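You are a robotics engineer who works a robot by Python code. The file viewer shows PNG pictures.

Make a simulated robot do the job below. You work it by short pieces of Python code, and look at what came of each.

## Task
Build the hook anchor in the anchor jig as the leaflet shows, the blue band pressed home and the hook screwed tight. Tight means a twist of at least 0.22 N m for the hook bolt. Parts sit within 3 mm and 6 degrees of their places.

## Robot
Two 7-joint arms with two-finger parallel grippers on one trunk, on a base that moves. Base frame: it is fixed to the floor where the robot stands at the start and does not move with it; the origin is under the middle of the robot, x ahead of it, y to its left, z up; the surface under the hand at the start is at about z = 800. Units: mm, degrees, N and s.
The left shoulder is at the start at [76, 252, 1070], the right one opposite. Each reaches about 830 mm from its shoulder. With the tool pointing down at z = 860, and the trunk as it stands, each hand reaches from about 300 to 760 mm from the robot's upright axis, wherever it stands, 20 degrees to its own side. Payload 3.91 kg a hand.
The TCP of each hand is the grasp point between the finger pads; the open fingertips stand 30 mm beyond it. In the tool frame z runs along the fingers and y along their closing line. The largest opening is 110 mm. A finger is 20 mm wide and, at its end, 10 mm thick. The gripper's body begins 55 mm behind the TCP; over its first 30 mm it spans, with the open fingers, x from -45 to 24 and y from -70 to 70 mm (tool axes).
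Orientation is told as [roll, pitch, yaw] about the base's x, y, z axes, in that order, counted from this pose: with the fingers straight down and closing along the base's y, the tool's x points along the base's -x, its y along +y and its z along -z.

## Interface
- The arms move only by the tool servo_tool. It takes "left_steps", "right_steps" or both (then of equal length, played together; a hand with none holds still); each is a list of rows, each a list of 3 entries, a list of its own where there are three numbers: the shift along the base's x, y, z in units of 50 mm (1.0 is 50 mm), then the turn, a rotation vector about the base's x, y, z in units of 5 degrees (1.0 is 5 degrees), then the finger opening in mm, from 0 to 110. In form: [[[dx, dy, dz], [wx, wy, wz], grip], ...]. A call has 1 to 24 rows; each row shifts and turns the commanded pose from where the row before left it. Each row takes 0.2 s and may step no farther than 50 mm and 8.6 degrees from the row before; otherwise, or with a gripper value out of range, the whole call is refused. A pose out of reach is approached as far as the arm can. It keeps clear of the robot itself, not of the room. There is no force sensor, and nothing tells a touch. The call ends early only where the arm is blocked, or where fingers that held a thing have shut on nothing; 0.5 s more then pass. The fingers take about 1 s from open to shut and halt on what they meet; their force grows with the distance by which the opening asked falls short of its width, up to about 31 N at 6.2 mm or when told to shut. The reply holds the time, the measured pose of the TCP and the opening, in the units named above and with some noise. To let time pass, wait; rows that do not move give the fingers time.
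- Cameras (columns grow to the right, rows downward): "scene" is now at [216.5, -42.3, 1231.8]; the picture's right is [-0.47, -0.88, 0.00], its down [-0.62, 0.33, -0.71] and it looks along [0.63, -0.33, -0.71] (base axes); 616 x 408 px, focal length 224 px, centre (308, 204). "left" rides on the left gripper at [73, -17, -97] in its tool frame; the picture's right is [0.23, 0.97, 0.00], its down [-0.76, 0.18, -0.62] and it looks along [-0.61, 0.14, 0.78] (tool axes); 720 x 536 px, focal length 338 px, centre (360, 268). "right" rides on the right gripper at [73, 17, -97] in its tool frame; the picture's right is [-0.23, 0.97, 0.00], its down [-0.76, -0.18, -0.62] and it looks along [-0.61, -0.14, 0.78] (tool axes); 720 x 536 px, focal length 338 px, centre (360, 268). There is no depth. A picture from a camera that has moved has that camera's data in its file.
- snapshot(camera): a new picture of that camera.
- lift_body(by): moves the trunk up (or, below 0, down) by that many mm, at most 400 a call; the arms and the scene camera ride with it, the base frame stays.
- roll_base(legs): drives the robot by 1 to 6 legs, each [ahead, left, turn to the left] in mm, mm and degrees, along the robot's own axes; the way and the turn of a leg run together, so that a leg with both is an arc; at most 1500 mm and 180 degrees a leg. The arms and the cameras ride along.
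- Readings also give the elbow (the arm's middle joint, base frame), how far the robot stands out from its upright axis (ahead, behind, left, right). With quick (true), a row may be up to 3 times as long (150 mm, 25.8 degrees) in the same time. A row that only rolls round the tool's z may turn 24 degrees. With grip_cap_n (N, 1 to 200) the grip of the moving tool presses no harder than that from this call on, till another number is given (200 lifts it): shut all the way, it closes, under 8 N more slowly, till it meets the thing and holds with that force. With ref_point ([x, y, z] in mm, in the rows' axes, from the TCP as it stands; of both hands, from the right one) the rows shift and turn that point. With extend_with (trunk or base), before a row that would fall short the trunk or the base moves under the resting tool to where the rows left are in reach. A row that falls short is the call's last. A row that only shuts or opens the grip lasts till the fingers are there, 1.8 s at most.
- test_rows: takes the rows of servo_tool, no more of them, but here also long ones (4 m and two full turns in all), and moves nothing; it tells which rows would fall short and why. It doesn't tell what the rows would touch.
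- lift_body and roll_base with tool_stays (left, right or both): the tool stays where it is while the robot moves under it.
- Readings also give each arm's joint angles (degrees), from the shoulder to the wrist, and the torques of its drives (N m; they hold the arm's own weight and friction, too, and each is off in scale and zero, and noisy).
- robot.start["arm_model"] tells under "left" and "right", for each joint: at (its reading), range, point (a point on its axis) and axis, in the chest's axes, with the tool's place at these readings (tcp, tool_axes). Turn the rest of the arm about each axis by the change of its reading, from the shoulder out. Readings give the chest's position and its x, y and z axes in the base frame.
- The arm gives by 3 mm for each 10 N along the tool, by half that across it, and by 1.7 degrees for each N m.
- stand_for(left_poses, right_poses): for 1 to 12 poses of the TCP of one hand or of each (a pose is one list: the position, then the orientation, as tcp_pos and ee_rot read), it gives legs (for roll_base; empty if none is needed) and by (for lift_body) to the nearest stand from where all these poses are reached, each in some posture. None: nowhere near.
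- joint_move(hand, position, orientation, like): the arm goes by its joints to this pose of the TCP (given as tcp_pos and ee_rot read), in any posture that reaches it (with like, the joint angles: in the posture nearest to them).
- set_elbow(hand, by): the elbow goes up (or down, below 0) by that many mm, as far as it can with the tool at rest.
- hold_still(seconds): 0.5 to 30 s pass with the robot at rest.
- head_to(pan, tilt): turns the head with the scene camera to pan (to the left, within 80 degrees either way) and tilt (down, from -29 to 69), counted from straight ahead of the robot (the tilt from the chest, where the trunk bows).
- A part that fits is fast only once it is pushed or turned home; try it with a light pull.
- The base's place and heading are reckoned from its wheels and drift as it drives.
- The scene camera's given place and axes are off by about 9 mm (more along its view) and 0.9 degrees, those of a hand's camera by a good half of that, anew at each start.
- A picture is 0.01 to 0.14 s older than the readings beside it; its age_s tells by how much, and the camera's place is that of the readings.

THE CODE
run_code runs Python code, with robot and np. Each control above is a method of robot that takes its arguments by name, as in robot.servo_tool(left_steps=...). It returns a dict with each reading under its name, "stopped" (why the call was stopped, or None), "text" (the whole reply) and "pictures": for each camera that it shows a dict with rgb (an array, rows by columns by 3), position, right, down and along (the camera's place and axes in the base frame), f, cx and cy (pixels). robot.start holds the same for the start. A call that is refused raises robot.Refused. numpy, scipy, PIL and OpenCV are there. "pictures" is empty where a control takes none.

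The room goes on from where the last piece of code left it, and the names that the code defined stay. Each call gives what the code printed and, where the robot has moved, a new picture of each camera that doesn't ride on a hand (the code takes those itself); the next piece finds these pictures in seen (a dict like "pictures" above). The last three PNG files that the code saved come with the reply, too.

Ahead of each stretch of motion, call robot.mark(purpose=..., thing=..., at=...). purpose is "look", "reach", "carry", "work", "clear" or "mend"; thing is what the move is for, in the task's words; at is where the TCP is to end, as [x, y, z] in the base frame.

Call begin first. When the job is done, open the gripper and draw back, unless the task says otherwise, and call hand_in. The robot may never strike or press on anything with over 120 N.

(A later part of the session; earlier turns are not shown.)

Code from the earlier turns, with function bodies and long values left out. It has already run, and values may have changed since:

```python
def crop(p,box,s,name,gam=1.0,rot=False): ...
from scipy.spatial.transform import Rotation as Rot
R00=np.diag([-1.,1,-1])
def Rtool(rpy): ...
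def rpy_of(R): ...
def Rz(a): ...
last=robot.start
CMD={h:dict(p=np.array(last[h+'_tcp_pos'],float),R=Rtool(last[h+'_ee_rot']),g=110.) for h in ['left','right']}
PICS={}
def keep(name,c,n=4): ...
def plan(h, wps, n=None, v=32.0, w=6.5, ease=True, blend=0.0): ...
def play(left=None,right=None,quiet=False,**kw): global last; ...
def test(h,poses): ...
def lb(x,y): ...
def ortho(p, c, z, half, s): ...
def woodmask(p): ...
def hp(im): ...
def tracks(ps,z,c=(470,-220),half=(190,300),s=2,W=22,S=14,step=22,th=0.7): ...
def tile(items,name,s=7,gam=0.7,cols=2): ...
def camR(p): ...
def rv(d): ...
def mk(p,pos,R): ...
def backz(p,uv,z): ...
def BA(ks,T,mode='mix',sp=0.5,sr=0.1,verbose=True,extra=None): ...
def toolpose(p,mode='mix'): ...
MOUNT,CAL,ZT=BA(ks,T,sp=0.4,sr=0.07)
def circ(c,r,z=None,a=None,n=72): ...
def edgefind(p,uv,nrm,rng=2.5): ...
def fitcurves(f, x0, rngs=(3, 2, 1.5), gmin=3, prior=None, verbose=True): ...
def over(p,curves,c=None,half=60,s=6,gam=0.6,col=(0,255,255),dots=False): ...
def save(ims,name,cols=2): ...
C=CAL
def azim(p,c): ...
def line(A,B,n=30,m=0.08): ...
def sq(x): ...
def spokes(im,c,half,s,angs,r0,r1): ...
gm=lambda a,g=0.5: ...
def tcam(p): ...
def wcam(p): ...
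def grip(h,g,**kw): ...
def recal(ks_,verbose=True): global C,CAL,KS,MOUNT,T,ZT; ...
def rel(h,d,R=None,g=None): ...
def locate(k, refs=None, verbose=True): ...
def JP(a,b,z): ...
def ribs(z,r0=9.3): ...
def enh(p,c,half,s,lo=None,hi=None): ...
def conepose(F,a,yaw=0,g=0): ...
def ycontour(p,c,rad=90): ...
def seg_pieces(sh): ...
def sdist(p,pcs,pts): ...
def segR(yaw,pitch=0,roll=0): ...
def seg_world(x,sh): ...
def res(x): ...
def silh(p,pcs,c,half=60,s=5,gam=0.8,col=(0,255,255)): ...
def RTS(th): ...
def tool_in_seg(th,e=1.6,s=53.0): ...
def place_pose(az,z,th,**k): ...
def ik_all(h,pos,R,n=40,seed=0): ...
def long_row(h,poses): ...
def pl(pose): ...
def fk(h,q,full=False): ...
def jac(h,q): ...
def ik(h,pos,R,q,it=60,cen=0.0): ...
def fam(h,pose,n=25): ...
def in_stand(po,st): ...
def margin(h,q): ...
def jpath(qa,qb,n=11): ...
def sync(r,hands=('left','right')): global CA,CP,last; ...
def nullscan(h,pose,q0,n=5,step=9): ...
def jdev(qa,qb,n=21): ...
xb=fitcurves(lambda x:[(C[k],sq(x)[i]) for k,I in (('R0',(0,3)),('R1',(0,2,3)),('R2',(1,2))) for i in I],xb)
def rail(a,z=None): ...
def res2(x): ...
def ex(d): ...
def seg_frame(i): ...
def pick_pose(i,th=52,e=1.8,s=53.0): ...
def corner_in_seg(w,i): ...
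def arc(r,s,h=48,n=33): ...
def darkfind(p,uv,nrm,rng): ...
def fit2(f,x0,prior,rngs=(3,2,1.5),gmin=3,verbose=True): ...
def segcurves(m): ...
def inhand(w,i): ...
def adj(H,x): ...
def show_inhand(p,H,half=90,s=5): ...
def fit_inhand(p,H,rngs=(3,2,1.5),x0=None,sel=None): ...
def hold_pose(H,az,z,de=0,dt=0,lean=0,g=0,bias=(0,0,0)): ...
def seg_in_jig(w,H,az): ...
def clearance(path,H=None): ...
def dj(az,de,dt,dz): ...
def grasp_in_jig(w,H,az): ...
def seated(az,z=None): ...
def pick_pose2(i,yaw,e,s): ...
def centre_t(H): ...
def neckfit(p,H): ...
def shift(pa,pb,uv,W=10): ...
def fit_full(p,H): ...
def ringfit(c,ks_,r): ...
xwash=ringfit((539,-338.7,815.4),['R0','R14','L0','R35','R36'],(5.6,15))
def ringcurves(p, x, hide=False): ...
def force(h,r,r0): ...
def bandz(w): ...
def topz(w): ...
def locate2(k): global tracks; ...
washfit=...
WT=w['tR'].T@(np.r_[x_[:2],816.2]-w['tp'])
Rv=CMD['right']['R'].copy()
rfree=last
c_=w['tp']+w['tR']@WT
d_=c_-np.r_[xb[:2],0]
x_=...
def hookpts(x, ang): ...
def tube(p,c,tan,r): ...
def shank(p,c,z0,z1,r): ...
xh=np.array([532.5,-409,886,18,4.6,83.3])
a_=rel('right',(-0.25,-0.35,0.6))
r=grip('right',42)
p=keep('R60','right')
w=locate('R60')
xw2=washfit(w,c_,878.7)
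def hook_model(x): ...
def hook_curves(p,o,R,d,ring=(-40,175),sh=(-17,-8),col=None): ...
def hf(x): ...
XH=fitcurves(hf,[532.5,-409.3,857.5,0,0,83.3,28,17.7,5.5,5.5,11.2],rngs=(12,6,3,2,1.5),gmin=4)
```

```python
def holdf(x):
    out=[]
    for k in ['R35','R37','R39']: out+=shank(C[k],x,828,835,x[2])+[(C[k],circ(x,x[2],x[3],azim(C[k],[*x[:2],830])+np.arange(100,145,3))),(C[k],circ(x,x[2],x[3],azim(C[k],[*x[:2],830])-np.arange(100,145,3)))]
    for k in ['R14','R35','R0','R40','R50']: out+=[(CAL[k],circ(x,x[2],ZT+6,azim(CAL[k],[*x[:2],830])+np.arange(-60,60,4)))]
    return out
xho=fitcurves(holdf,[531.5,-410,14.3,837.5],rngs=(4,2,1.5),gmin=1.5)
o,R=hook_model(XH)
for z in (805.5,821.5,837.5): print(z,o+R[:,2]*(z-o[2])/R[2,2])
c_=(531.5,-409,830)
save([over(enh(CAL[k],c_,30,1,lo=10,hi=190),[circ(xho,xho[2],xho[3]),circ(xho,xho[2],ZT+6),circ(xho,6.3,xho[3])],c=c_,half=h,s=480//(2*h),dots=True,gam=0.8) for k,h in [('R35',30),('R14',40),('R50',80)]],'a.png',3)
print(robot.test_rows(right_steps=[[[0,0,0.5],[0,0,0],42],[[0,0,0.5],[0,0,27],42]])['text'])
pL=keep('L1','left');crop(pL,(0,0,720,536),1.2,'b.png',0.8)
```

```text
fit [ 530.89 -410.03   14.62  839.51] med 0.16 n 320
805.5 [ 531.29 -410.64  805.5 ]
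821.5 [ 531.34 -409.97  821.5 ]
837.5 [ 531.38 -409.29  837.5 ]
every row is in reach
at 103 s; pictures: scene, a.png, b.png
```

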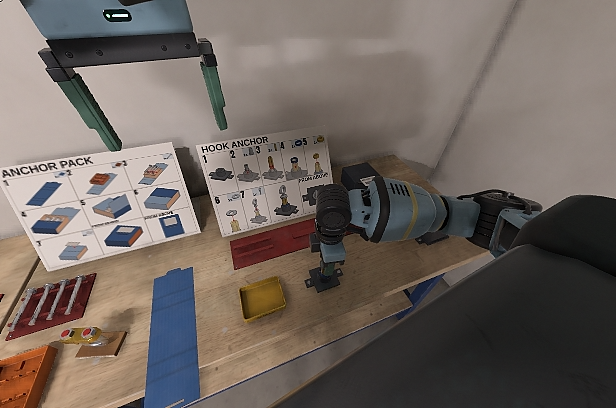

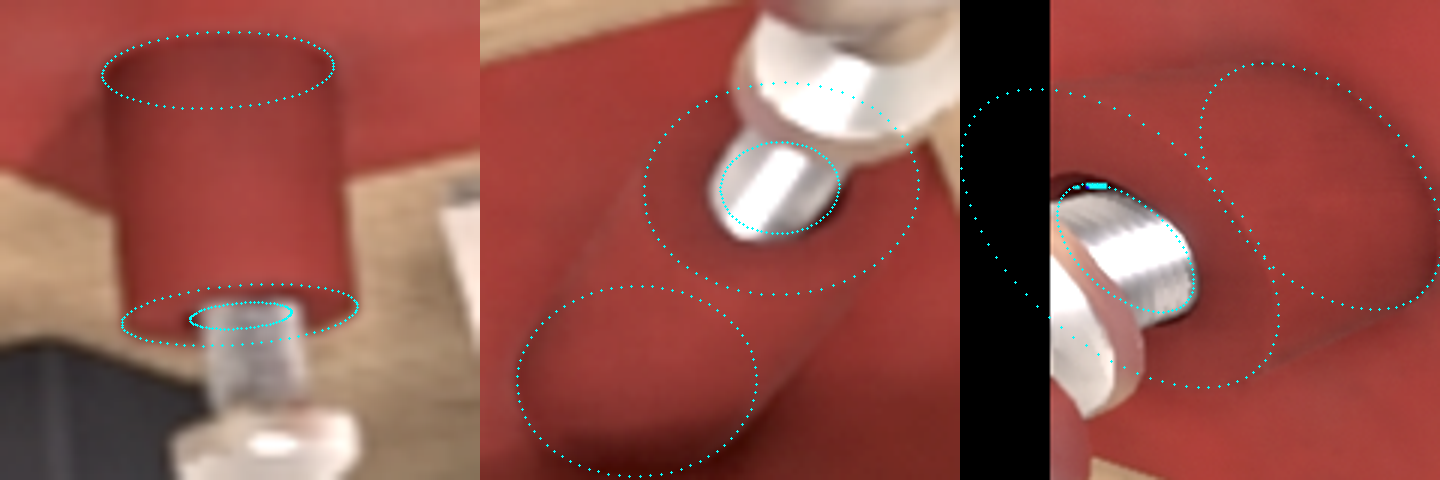

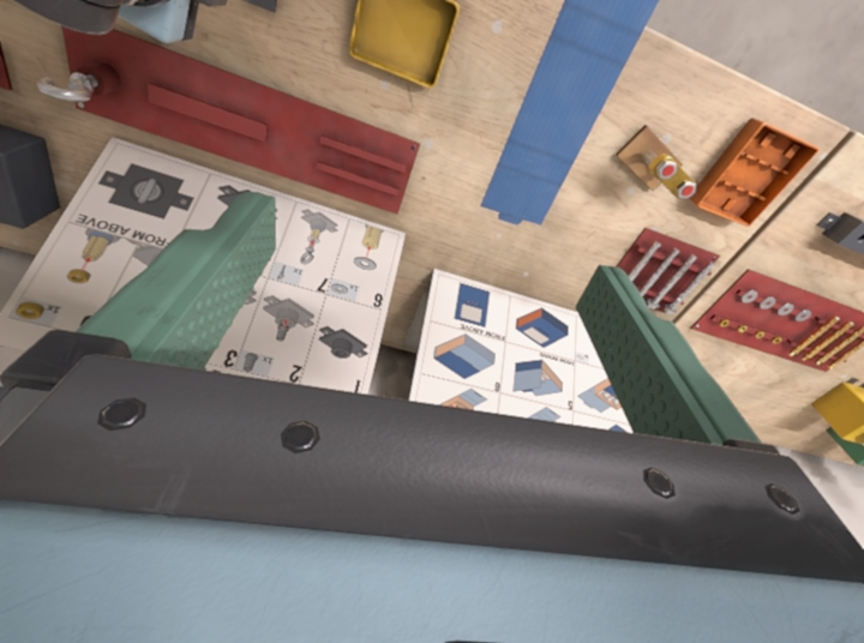

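```python
o,Rh=hook_model(XH);Rg=Rh@R00;pg=o+Rh[:,2]*37.0;print(pg,rpy_of(Rg))
b=np.array([0.4,1.4,-1.3])
robot.mark(purpose='reach',thing='hook bolt',at=[float(v) for v in pg])
path=plan('right',[rel('right',(2,-1,19)),(pg+Rh[:,2]*60-b+[-12,14,0],Rg,30),(pg+Rh[:,2]*50-b,Rg,30),(pg+Rh[:,2]*25-b,Rg,30)],v=24,w=7,blend=0.45)
clearance(path);print([ (p_[:3]).round() for p_,_,_ in path[-6:]]);msg=test('right',path);print(msg)
if 'every row' in msg:
    r=play(right=path)
    p=keep('R61','right',6);w=locate2('R61')
    print(Rh.T@(w['tp']-o),np.degrees(Rot.from_matrix(w['tR']@Rg.T).as_rotvec()))
    save([over(w,[c for q,c in hook_curves(w,o,Rh,XH[6:],ring=(-80,180),sh=(-20,-8),col=np.arange(0,360,5))],half=90,s=5,dots=True)],'a.png',1)
```

```text
[ 531.56 -406.8   896.75] [-0.1   2.41 83.36]
tip lowest [ 382. -239.  885.]; cam lowest [ 337. -330. 1020.]; bodyL lowest [ 329. -175.  970.]; bodyR lowest [ 462. -218.  970.]; 13 rows
[array([ 486., -354.,  949.]), array([ 501., -371.,  953.]), array([ 516., -389.,  956.]), array([ 529., -403.,  948.]), array([ 531., -407.,  931.]), array([ 531., -407.,  923.])]
every row is in reach
right t 106.1 stop None pos [531.7, -406.1, 920.2] err [ 0.46  1.05 -2.83] rot [0.1, 2.6, 83.5] rerr [-0.16  0.22  0.13] g 29.8
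   q [71.7, 47.4, -64.3, 71.8, 68.4, -88.2, -62.8] tq [16.95, 5.61, 8.14, 2.97, 0.01, -0.12, -0.08] elbow [238.3, -479.3, 1137.4]
R61 n 313 med 0.08 tp [ 532.73 -406.14  921.47] -cmd [ 1.49  1.01 -1.56] -read [ 1.03 -0.04  1.27] rpy [ 0.07  2.56 82.99]
[-0.25 -1.13 61.72] [-0.13  0.19 -0.38]
at 106 s; pictures: scene, a.png
```

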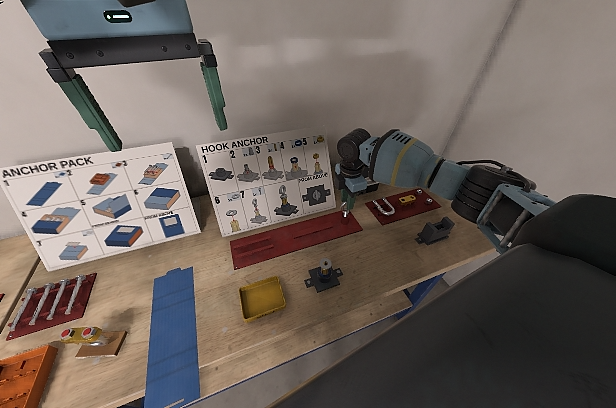

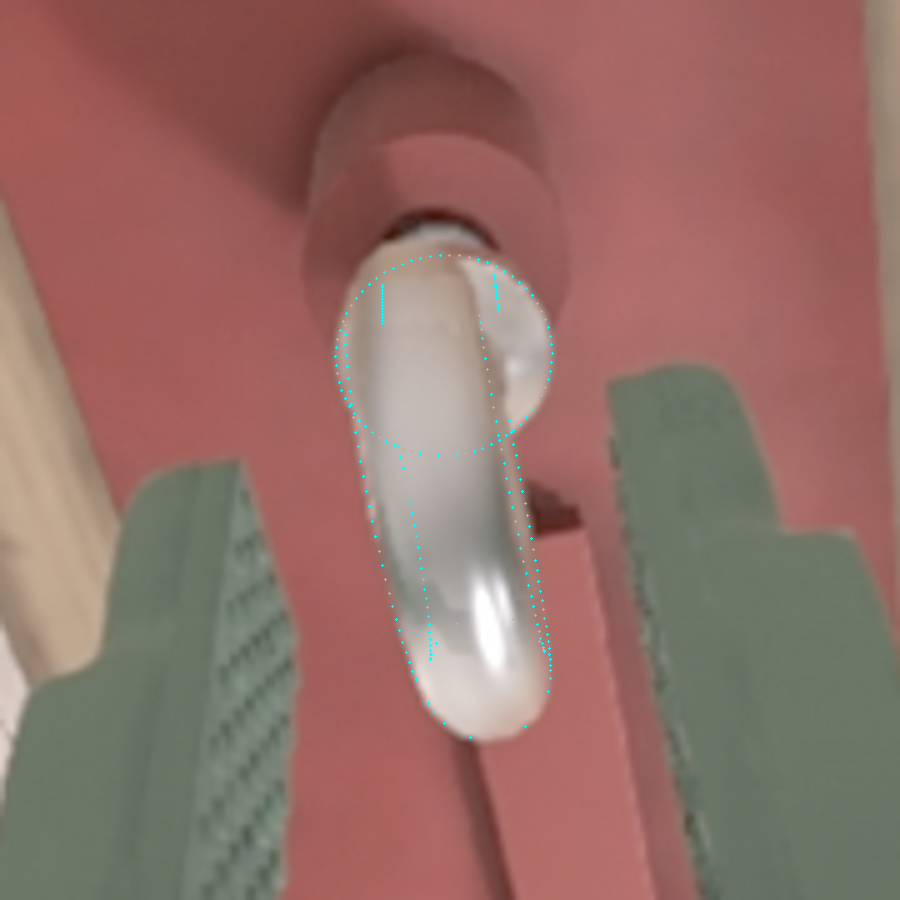

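```python
r=play(right=plan('right',[rel('right',Rh@np.array([0.15,0.9,-24.3]),rv([0.12,-0.18,0.2]),20)],v=10),quiet=True)
p=keep('R62','right',6);w=locate2('R62');d_=Rh.T@(w['tp']-o);print(d_,np.degrees(Rot.from_matrix(w['tR']@Rg.T).as_rotvec()))
if abs(d_[0])<0.6 and abs(d_[1])<0.7:
    r=grip('right',0,grip_cap_n=200)
    p=keep('R63','right',6);w=locate2('R63');print(Rh.T@(w['tp']-o),np.degrees(Rot.from_matrix(w['tR']@Rg.T).as_rotvec()))
save([over(q,[c for _,c in hook_curves(q,o,Rh,XH[6:],ring=(-80,180),sh=(-20,-8),col=np.arange(0,360,5))],half=80,s=5,dots=True) for q in (CAL['R62'],w)],'a.png',2)
```

```text
R62 n 296 med 0.1 tp [ 531.3  -406.    896.97] -cmd [ 1.01  1.92 -1.77] -read [-1.    0.    1.47] rpy [-0.06  2.62 83.46]
[ 0.76  0.36 37.25] [-0.2   0.07  0.09]
at 107 s; pictures: scene, a.png
```

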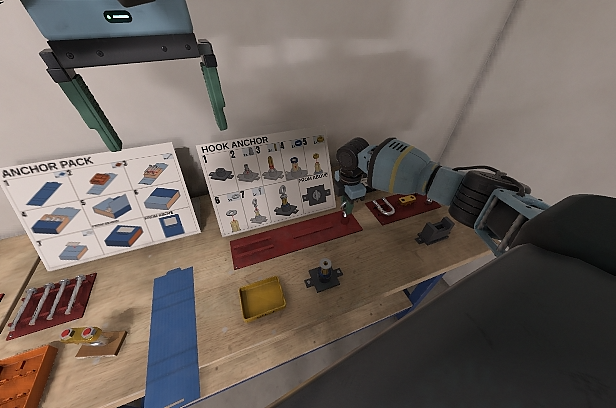

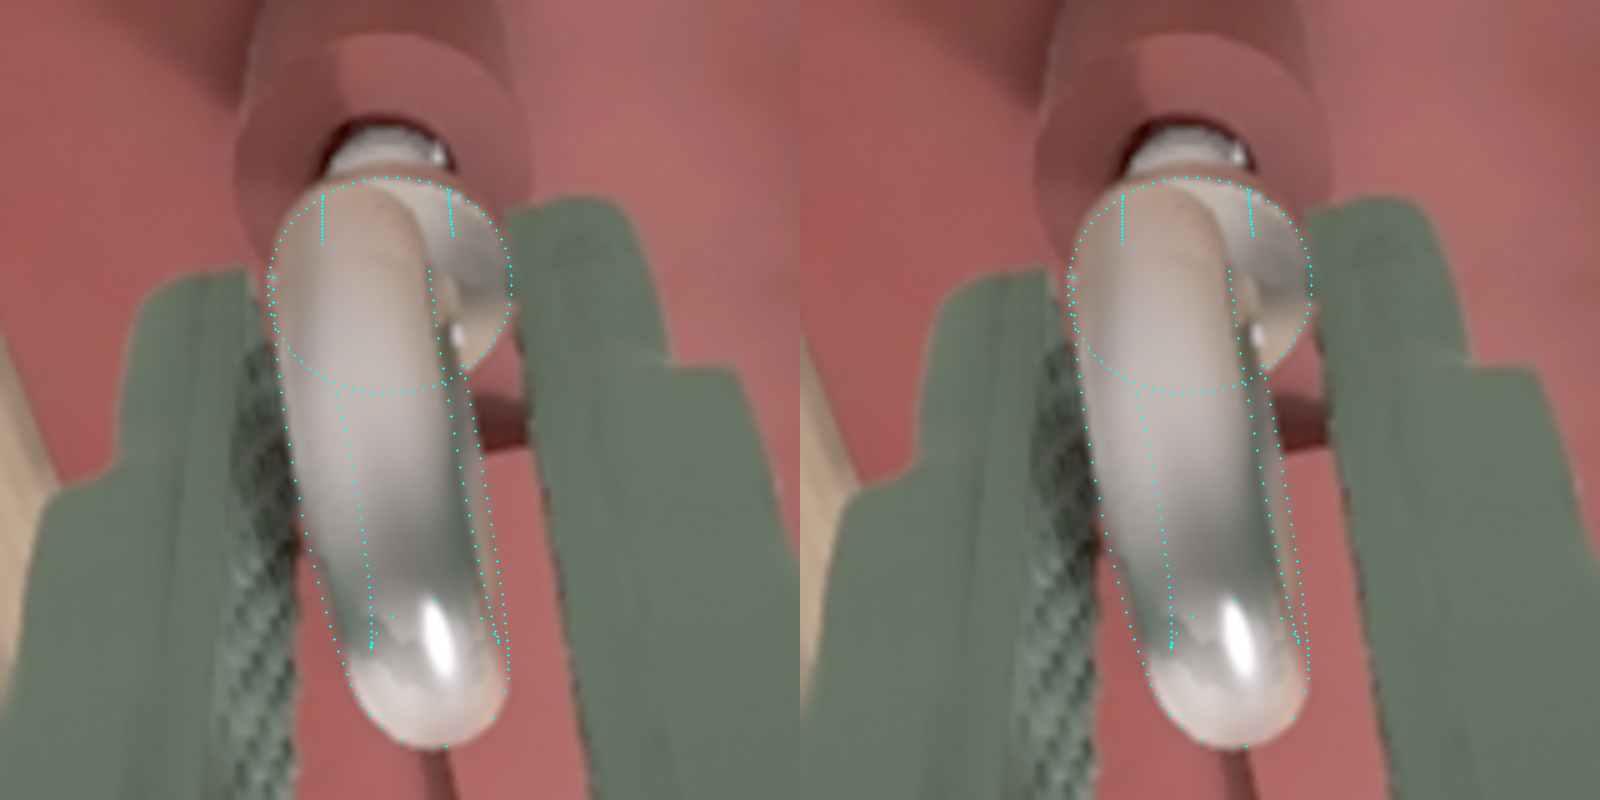

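```python
a_=rel('right',Rh@np.array([-0.65,-0.15,0]))
r=play(right=[a_,(a_[0],a_[1],0)],grip_cap_n=200)
p=keep('R63','right',6);w=locate2('R63');print(Rh.T@(w['tp']-o),np.degrees(Rot.from_matrix(w['tR']@Rg.T).as_rotvec()))
def hook_inhand(p,Ht,verbose=True):
    t=tcam(p);o_,R_=Ht
    def f(x):
        R2=R_@rv([x[2],x[3],0]);o2=o_+R_@[x[0],x[1],0]
        d=XH[6:].copy();d[2]=5.6+x[4];d[4]=11.06+x[4]
        cv=hook_curves(t,o2,R2,d,ring=(5,175),sh=None,col=np.arange(50,150,4));return cv+[(t,circ([0,0,0],11.06+x[4],x[5],np.arange(150,215,3))@R2.T+o2)]
    x=fitcurves(f,[0,0,0,0,-0.1,-3.3],rngs=(3,2,1.5),prior=[2,2,1,1,.3,.01],verbose=verbose);return o_+R_@[x[0],x[1],0],R_@rv([x[2],x[3],0])
for k in ['R61','R62','R63']:
    q=CAL[k];HH=(q['tR'].T@(o-q['tp']),q['tR'].T@Rh);H2=hook_inhand(PICS[k],HH);print(k,'tip',HH[0]-HH[1][:,2]*54.3,H2[0]-H2[1][:,2]*54.3)
if 8<last['right_gripper_width']<12.5:
    robot.mark(purpose='carry',thing='hook bolt',at=[380.4,-236.3,925])
    r=play(right=plan('right',[rel('right',Rh[:,2]*14),rel('right',Rh[:,2]*48)],v=14))
    p=keep('R64','right',6);H3=hook_inhand(p,HH);t=tcam(p)
    tile([(PICS[k],(320,120,430,330)) for k in ['R62','R63','R64']],'a.png',5,0.9,3)
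```

```text
right t 107.8 stop None pos [532.2, -406.1, 895.6] err [ 1.84  2.48 -3.17] rot [-0.1, 2.6, 83.5] rerr [-0.31  0.21 -0.06] g 10.7
   q [69.6, 46.6, -64.6, 70.3, 67.3, -85.3, -63.4] tq [17.24, 5.37, 7.56, 2.74, -0.1, -0.21, -0.04] elbow [236.4, -472.0, 1126.4]
R63 n 296 med 0.09 tp [ 531.28 -406.46  896.68] -cmd [ 0.92  2.13 -2.1 ] -read [-0.92 -0.36  1.08] rpy [-0.15  2.63 83.46]
[ 0.31  0.32 36.94] [-0.22 -0.02  0.1 ]
fit [-0.03  0.06  0.18  0.46 -0.05 -3.3 ] med 0.18 n 103
R61 tip [ -0.55   0.75 116.03] [ -0.08   0.99 116.03]
fit [ 0.01  0.08  0.21  0.08 -0.02 -3.3 ] med 0.24 n 125
R62 tip [ 0.43 -0.42 91.55] [ 0.49 -0.15 91.55]
fit [-0.17  0.24  0.06  0.79 -0.11 -3.3 ] med 0.2 n 94
R63 tip [-0.03 -0.25 91.24] [ 0.89  0.06 91.24]
right t 109.1 stop None pos [530.6, -406.3, 945.5] err [ 0.09  0.26 -1.23] rot [0.0, 2.6, 83.5] rerr [-0.3   0.31 -0.07] g 10.7
   q [73.9, 48.9, -64.6, 74.6, 69.7, -90.4, -61.6] tq [17.95, 4.53, 8.43, 2.12, -0.07, -0.22, -0.14] elbow [233.8, -483.9, 1147.6]
fit [-0.51 -0.12 -0.09  1.96 -0.33 -3.3 ] med 0.33 n 108
at 109 s; pictures: scene, a.png
```

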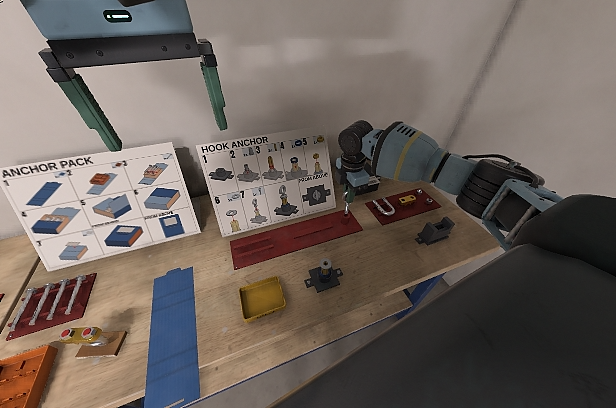

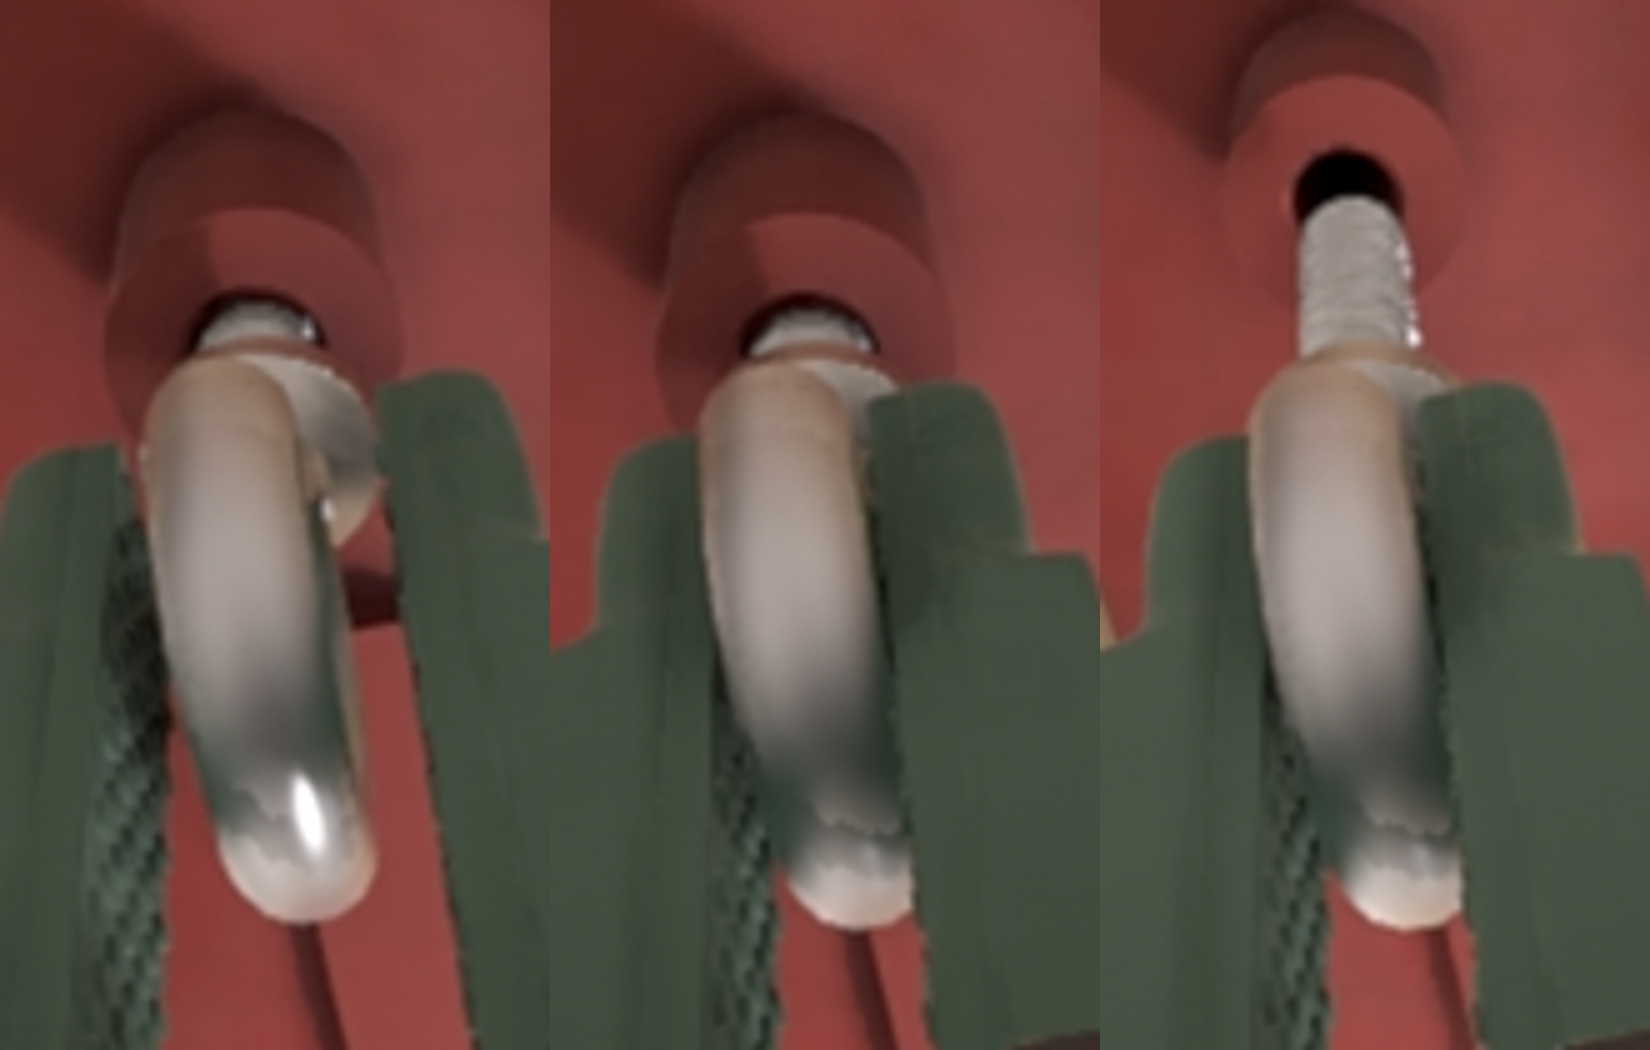

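```python
def tipfit(p):
    t=tcam(p);a=np.degrees(np.arctan2(t['position'][1],t['position'][0]))
    f=lambda x:tube(t,line((x[0]*.6,x[1]*.7,64),(x[0],x[1],88),24),np.tile([0,0,1.],(24,1)),x[2])+[(t,circ(x,x[2],90.3,a+np.arange(-70,71,6)))]
    return fitcurves(f,[0,0,5.7],rngs=(3,2,1.5))
xt=tipfit(PICS['R64'])
TIP=np.array([0.1,xt[1],91.3])
YAW=215.
Rj=Rtool([0,0,YAW]);b=np.array([0.0,1.1,-1.2]);ax=np.array([380.55,-236.35])
tgt=np.r_[ax,878.7+4]-Rj@TIP-b
p0=CMD['right']['p']
path=plan('right',[((p0+tgt)/2+[0,0,20],Rtool([0,0,150]),0),(tgt+[0,0,12],Rj,0),(tgt,Rj,0)],v=14,w=8.2,blend=0.7)
print(len(path),[(p_+R_@TIP).round() for p_,R_,_ in path[::3]]);msg=test('right',path);print(msg)
if 'every row' in msg:
    r=play(right=path);print([l for l in r['text'].split('\n') if 'allow' in l])
    p=keep('R65','right',6);w=locate('R65');xt=tipfit(p);print('tip',w['tp']+w['tR']@TIP-np.r_[ax,0]);xw3=fitcurves(lambda x:[(w,circ(x,x[2],878.7,azim(w,[*ax,878])+np.arange(-75,76,5)))]+[(w,circ(x,x[3],878.7,azim(w,[*ax,878])+sg*np.arange(80,112,3))) for sg in (-1,1)],[*ax,6.1,15.9],prior=[3,3,.1,.2])
    save([over(w,[circ(ax,6.1,878.7),circ(ax,16,878.7)],half=60,s=6,dots=True)],'a.png',1)
```

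```text
fit [-0.28 -0.04  6.21] med 0.19 n 72
19 [array([ 526., -405.,  857.]), array([ 500., -374.,  869.]), array([ 474., -343.,  881.]), array([ 447., -312.,  890.]), array([ 420., -282.,  893.]), array([ 392., -251.,  895.]), array([ 381., -237.,  884.])]
every row is in reach
right t 113.3 stop None pos [382.2, -235.6, 973.2] err [ 1.71  1.94 -2.  ] rot [0.0, 0.2, -145.1] rerr [ 0.11 -0.16 -0.1 ] g 10.7
   q [74.3, 53.0, -72.9, 120.1, 73.7, -93.5, -150.9] tq [13.61, 3.24, 8.41, 2.67, -0.11, -0.16, -0.01] elbow [220.8, -499.0, 1152.9]
["right joints allow a turn about the tool's z of: [330.0, -20.0]"]
R65 n 279 med 0.03 tp [ 380.03 -236.14  973.5 ] -cmd [-0.46  1.4  -1.7 ] -read [-2.17 -0.54  0.3 ] rpy [  -0.11    0.18 -144.89]
fit [-0.34 -0.13  6.09] med 0.1 n 72
tip [ -0.32   0.6  882.21]
fit [ 380.77 -236.26    6.04   16.22] med 0.15 n 55
at 113 s; pictures: scene, a.png
```

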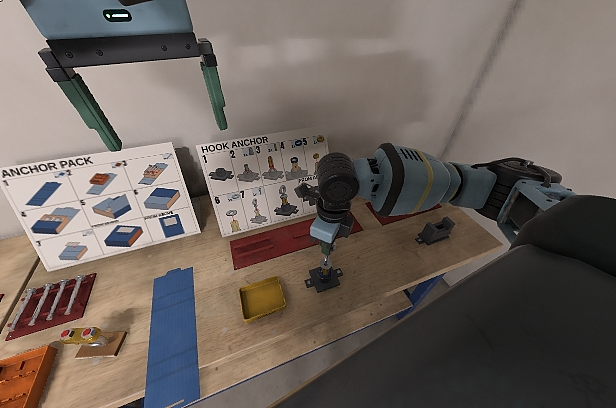

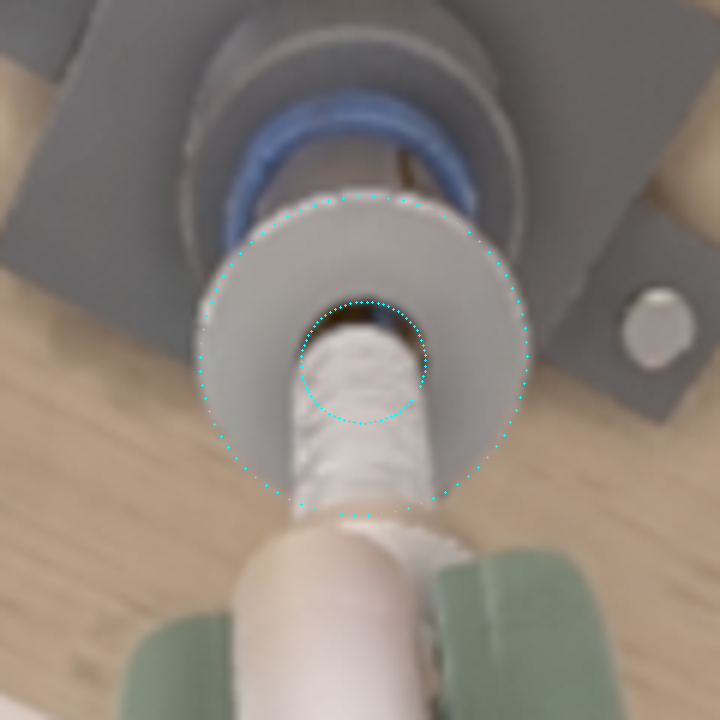

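```python
rfree=last
r=play(right=[rel('right',(0.35,-0.5,-1.2)),rel('right',(0.35,-0.5,-2.3))],quiet=True)
p=keep('R66','right');w=locate('R66');d_=w['tp']+w['tR']@TIP-np.r_[ax,0];print('tip',d_)
if np.hypot(*d_[:2])<0.5:
    r=play(right=[rel('right',(-0.5*d_[0],-0.5*d_[1],-z)) for z in (1.5,3,4.5,6)],quiet=True)
    p=keep('R67','right');w=locate('R67');d_=w['tp']+w['tR']@TIP-np.r_[ax,0];print('tip',d_,force('right',r,rfree))
tile([(q,(310,110,430,230)) for q in [PICS['R66'],p]],'a.png',6,0.8,2)
```

```text
R66 n 283 med 0.04 tp [ 381.14 -236.45  971.52] -cmd [ 0.3   1.59 -1.38] -read [-0.76 -0.15  0.82] rpy [   0.01    0.24 -145.01]
tip [  0.97   0.2  880.22]
at 114 s; pictures: scene, a.png
```

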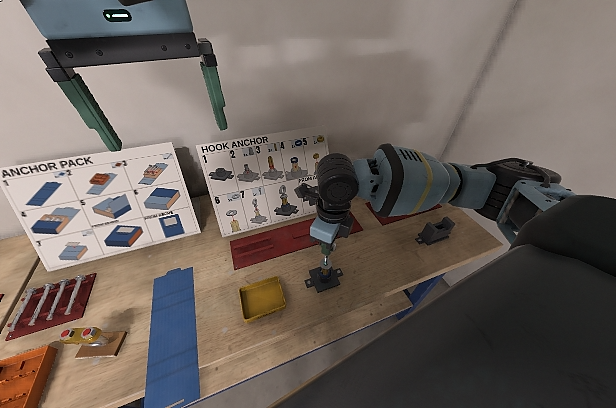

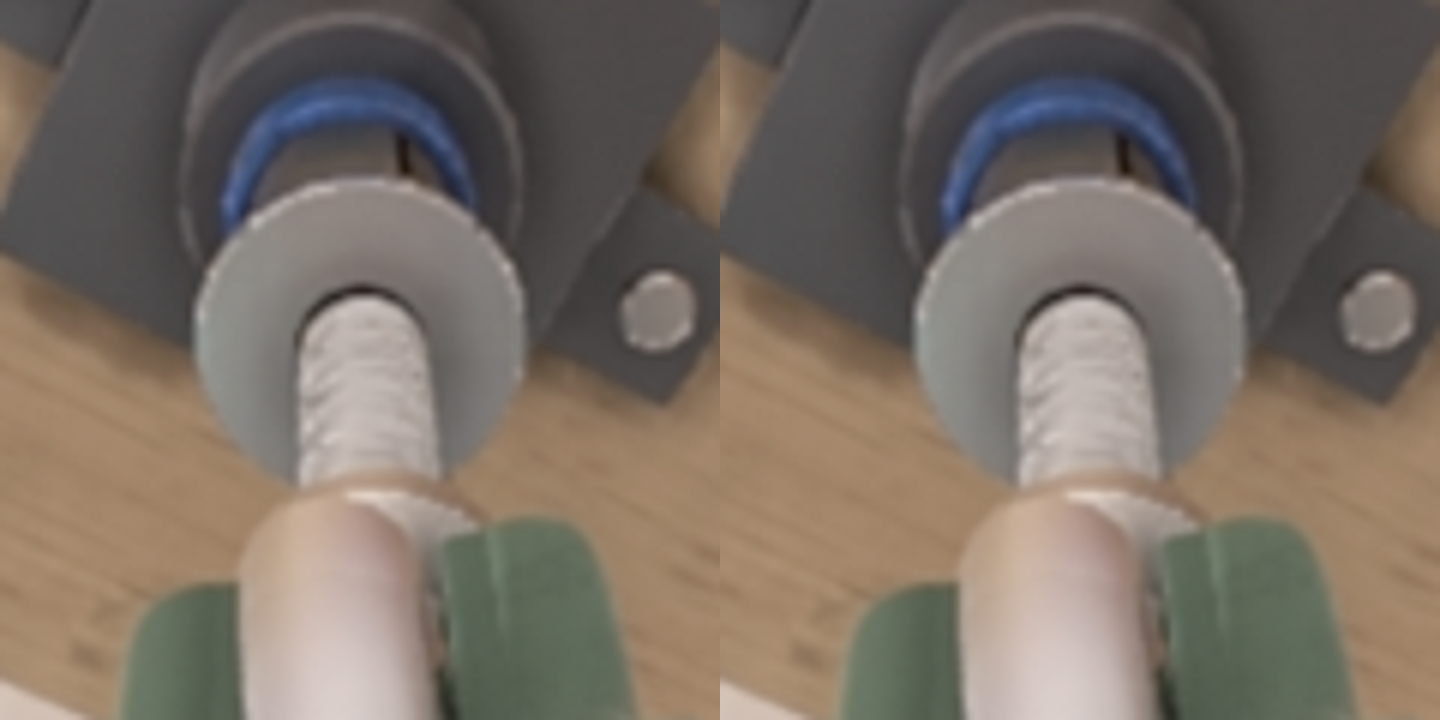

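```python
r=play(right=[rel('right',(-0.6,-0.1,-z)) for z in (0.4,1.5,3,4.5,6)],quiet=True)
p=keep('R67','right');w=locate('R67');d_=w['tp']+w['tR']@TIP-np.r_[ax,0];print('tip',d_,force('right',r,rfree))
tile([(q,(310,110,430,230)) for q in [PICS['R66'],p]],'a.png',6,0.8,2)
```

```text
R67 n 275 med 0.03 tp [ 380.05 -236.95  965.53] -cmd [-0.19  1.19 -1.37] -read [-0.35 -0.15  1.13] rpy [   0.      0.22 -145.01]
tip [ -0.15  -0.31 874.23] [-1.    0.34  0.19]
at 115 s; pictures: scene, a.png
```

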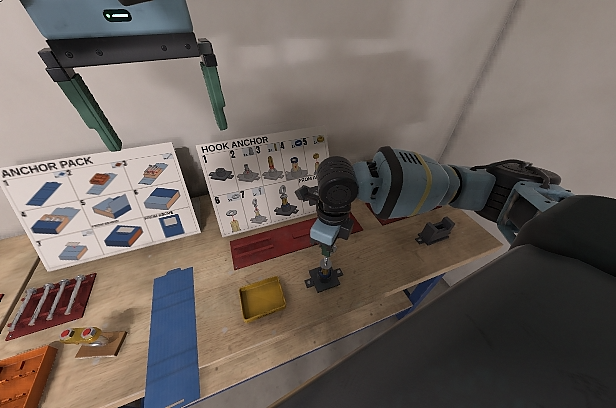

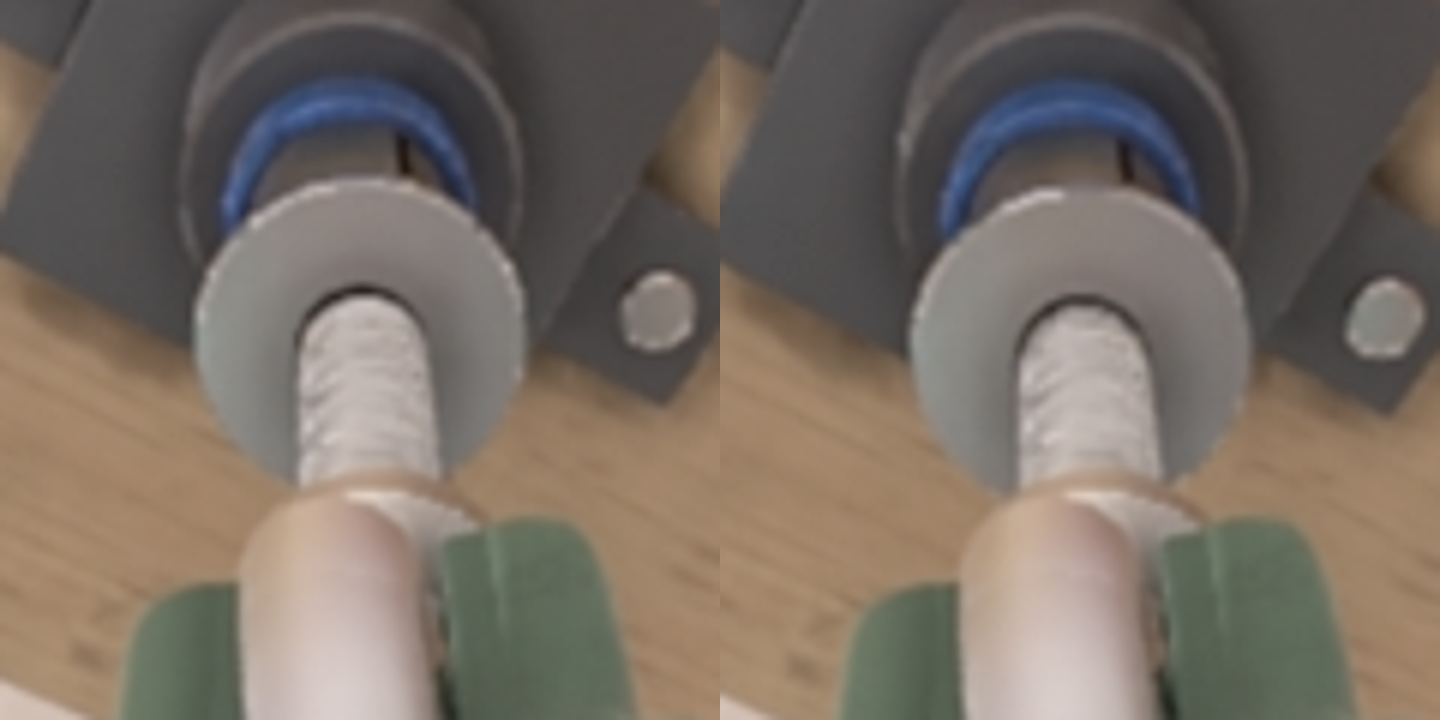

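```python
def state(k,show_=True):
    p=keep(k,'right',3);w=locate(k,verbose=False);d_=w['tp']+w['tR']@TIP-np.r_[xb[:2],0]
    print(k,'t',last['t'],last['stopped'],'tcp',w['tp']-np.r_[xb[:2],0],'-cmd',w['tp']-CMD['right']['p'],'tip',d_,'rpy',rpy_of(w['tR']),'cmd yaw',rpy_of(CMD['right']['R'])[2].round(2),'F',force('right',last,rfree),'J7',last['right_joint angles'][6],'T7',last['right_joint torques'][6],'g',last['right_gripper_width']);return w
r=play(right=[rel('right',(0,0.1,-z)) for z in (2,4,6)],quiet=True)
w=state('R68')
if (w['tp']-CMD['right']['p'])[2]<0:
    r=play(right=[rel('right',(-0.1,0.2,-z)) for z in (5,13,21,27,30,32)],quiet=True)
    w=state('R69')
tile([(q,(310,110,430,230)) for q in [PICS['R68'],w]],'a.png',6,0.8,2)
```

```text
R68 t 116.2 None tcp [  0.16  -0.09 959.77] -cmd [ 0.08  1.7  -1.13] tip [  0.54   0.16 868.47] rpy [   0.03    0.22 -145.02] cmd yaw -145.0 F [ 1.45  1.52 -1.87] J7 -151.2 T7 0.01 g 10.7
R69 t 117.6 None tcp [ -0.32  -0.46 928.37] -cmd [-0.3   1.13 -0.53] tip [  0.07  -0.18 837.07] rpy [   0.02    0.24 -145.02] cmd yaw -145.0 F [ 0.25 -0.23  2.49] J7 -151.9 T7 -0.12 g 10.7
at 118 s; pictures: scene, a.png
```

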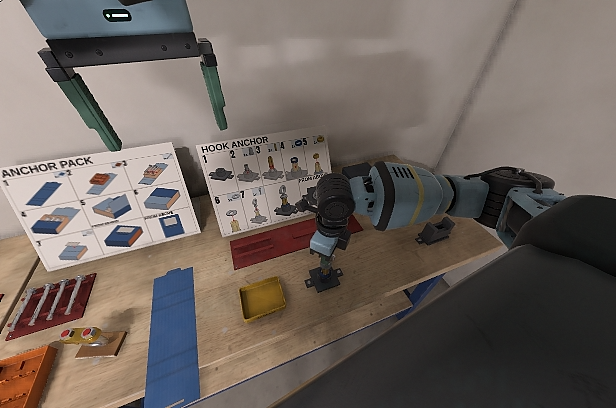

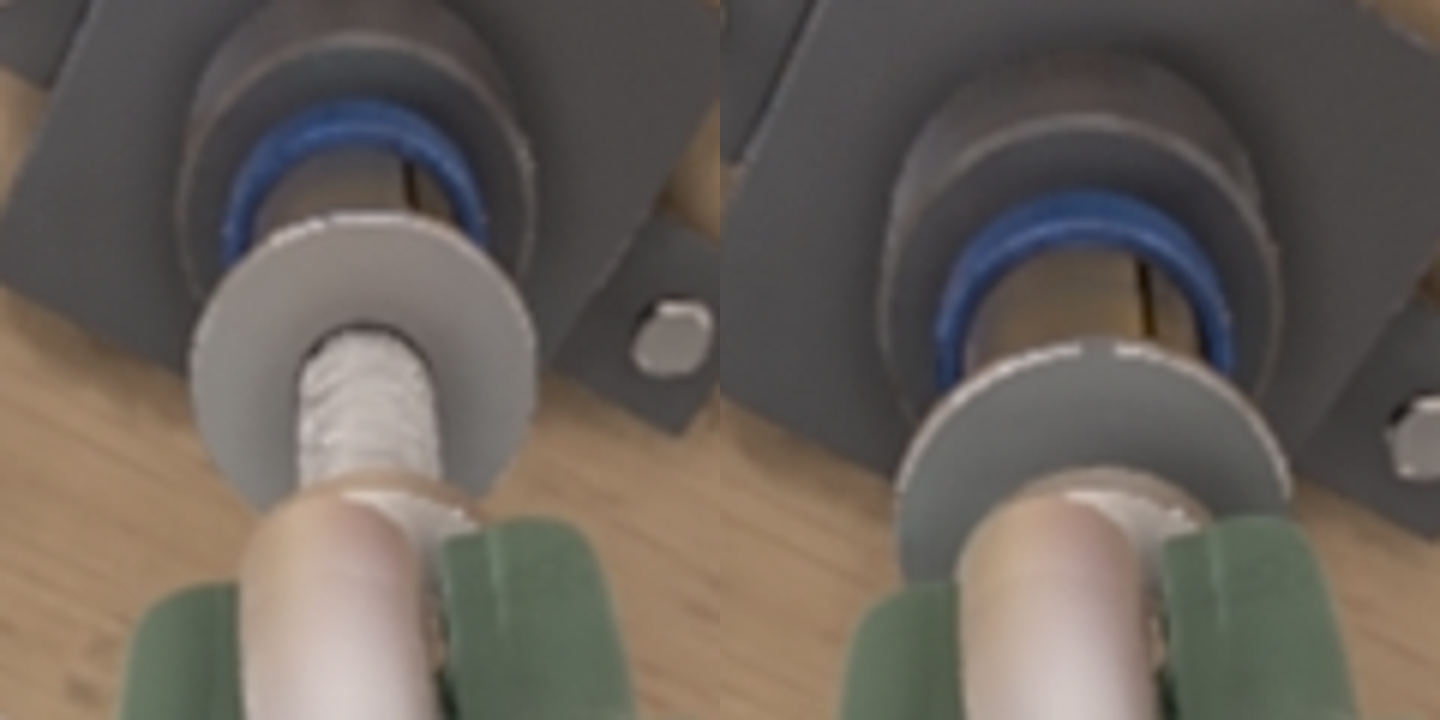

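```python
def roll(total,dz=0,step=23.5,g=None,dxy=(0,0),base=None):
    p0,R0,g0=base or (CMD['right']['p'],CMD['right']['R'],CMD['right']['g']);n=int(np.ceil(abs(total)/step-1e-9))
    return [(p0+np.array([*dxy,dz])*(i+1)/n,R0@Rz(total*(i+1)/n),g0 if g is None else g) for i in range(n)]
robot.mark(purpose='work',thing='hook bolt',at=[380.2,-236.2,919])
a_=rel('right',(0.1,0.2,-1.5))
try:
    r=play(right=[a_]+roll(160,-0.8,base=a_),quiet=True)
    w=state('R70')
    tile([(q,(300,120,440,240)) for q in [PICS['R69'],w]],'a.png',5,0.8,2)
except robot.Refused as ex: print(ex)
```

```text
R70 t 119.6 None tcp [  0.2    0.61 927.15] -cmd [0.12 2.   0.55] tip [ -0.26  -0.03 835.85] rpy [ 0.04  0.43 56.08] cmd yaw 55.0 F [2.9  0.95 3.49] J7 3.6 T7 -0.05 g 10.7
at 120 s; pictures: scene, a.png
```

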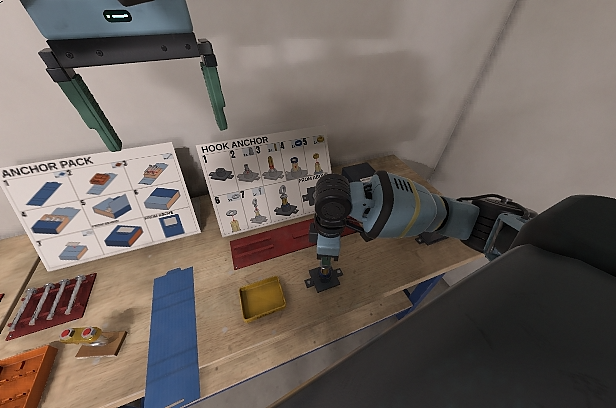

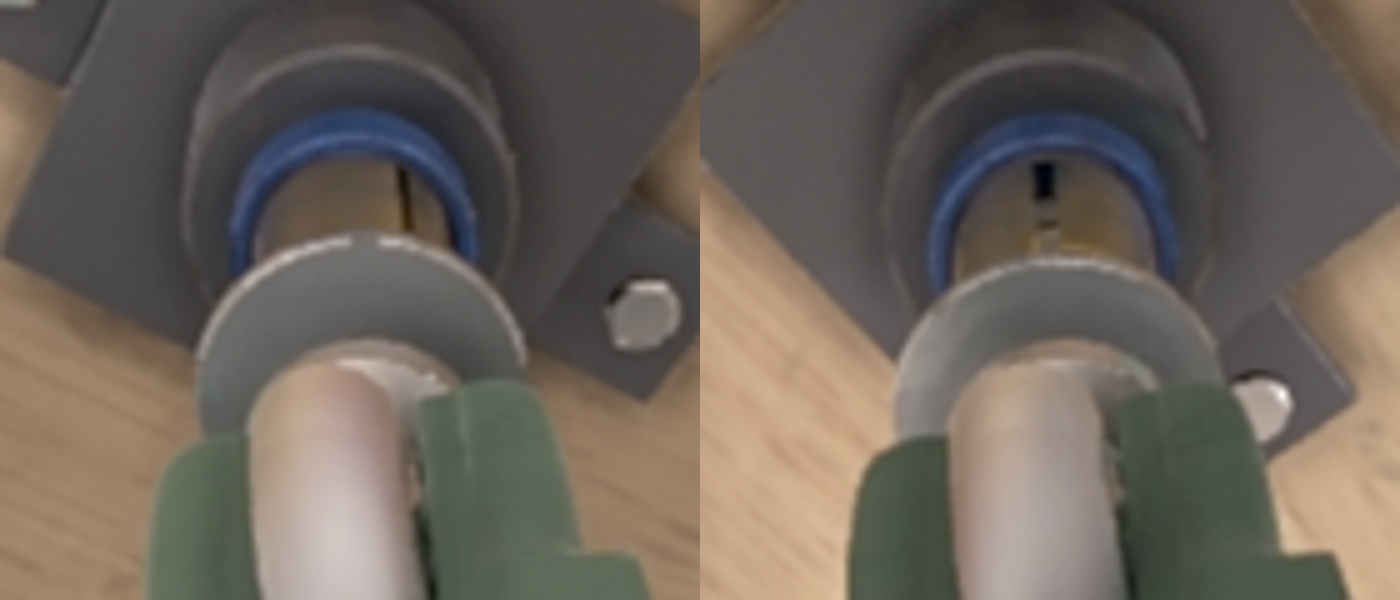

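```python
r=play(right=roll(162,-0.8),quiet=True);print([l for l in r['text'].split('\n') if 'allow' in l],r['right_joint angles'])
w=state('R71')
tile([(q,(300,120,440,240)) for q in [PICS['R70'],w]],'a.png',5,0.8,2)
for a in (-340,-350,-360): print(a,test('right',roll(a)))
print(test('right',roll(25)))
```

```text
["right joints allow a turn about the tool's z of: [20.0, -340.0]"] [38.1, 35.0, -33.0, 117.1, 48.2, -114.8, 153.8]
R71 t 121.5 None tcp [  0.13   0.3  926.33] -cmd [0.05 1.69 0.53] tip [  0.32   0.68 835.03] rpy [   0.07    0.2  -106.41] cmd yaw -107.0 F [ 6.87 -0.5   1.39] J7 153.8 T7 0.02 g 10.7
-340 every row is in reach
-350 every row is in reach
-360 right hand would fall short: row 16 (row 16: joint 3, 7 at its end (1 is at the shoulder); short by 0.0 mm and 8.0 degrees; another posture of the arm reaches the last pose; with extend_with the robot looks for a place from which the rows are in reach)
right hand would fall short: row 2 (row 2: joint 6, 7 at its end (1 is at the shoulder); short by 1.0 mm and 5.0 degrees; another posture of the arm reaches the last pose; with extend_with the robot looks for a place from which the rows are in reach)
at 121 s; pictures: scene, a.png
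```

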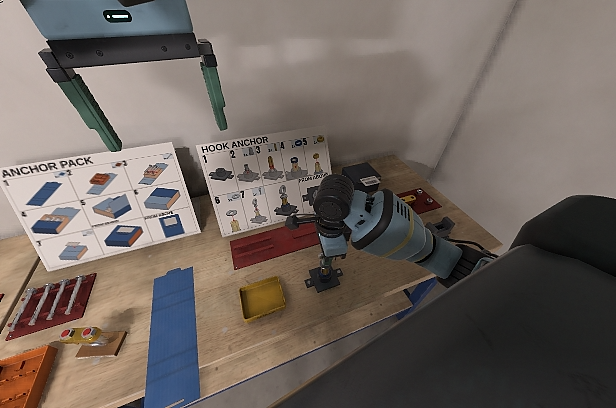

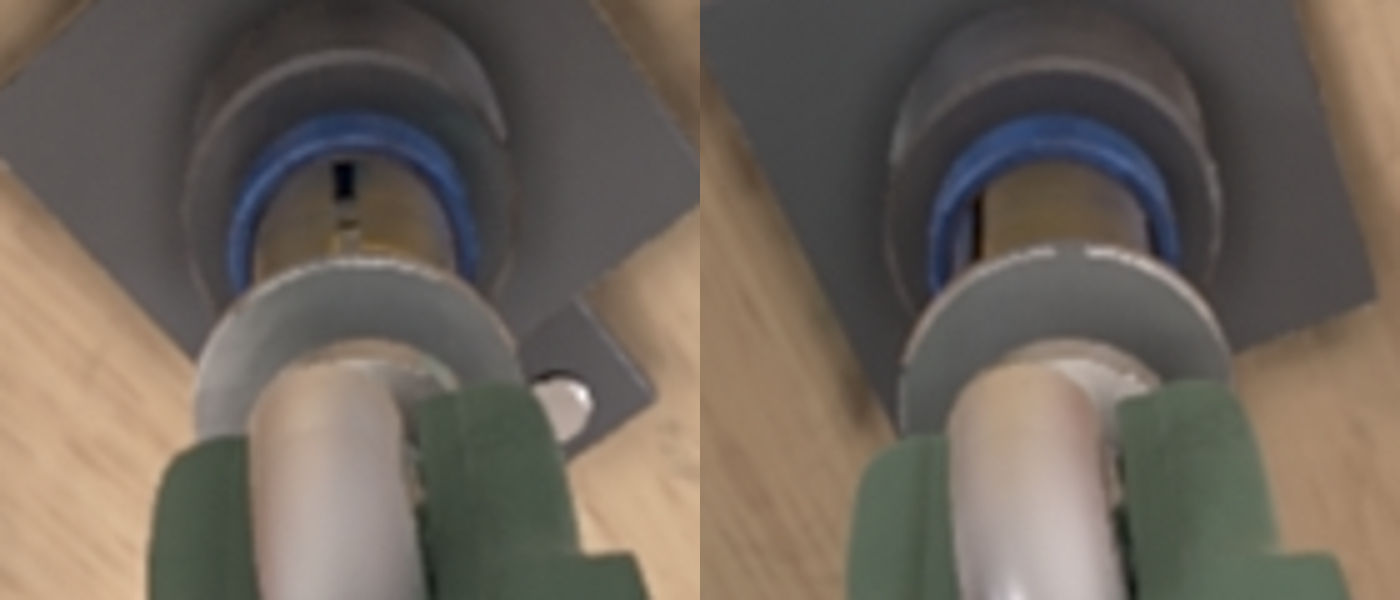

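```python
def colf(x): return [(C[k],circ([0,0,0],11.0,x[0],azim(C[k],o)-XH[5]+np.arange(-60,61,5))@Rh.T+o) for k in ['R35','R36','R37','R38','R39']]
xcol=fitcurves(colf,[-4.0],rngs=(2.5,1.5))
PITCH=1.75
def stroke(turn,dz0=0.,dxy=(0,0)):
    a0=rel('right',(dxy[0],dxy[1],dz0),None,53)
    pre=[a0,a0] if (dz0 or any(dxy)) else [a0]
    back=roll(-180,0,base=a0);a1=(back[-1][0],back[-1][1],0)
    return pre+back+[a1]+(roll(turn,-PITCH*turn/360,base=a1) if turn else [])
path=stroke(110,1.7,(0,-0.3))
r=play(right=path[:10],quiet=True);w=state('R72')
HW=(np.r_[xb[:2],926.33-36.94],Rz(-106.4))
save([over(w,[c for _,c in hook_curves(w,*HW,XH[6:],ring=(-80,180),sh=None,col=np.arange(0,360,5))],half=90,s=5,dots=True)],'a.png',1)
```

```text
fit [-4.34] med 0.18 n 122
R72 t 124.0 None tcp [ -0.03  -0.1  925.53] -cmd [-0.11  1.59 -1.97] tip [ -0.38  -0.17 834.23] rpy [ 0.22  0.04 72.96] cmd yaw 73.0 F [ 3.79  1.78 -2.27] J7 -11.5 T7 -0.14 g 53.5
at 124 s; pictures: scene, a.png
```

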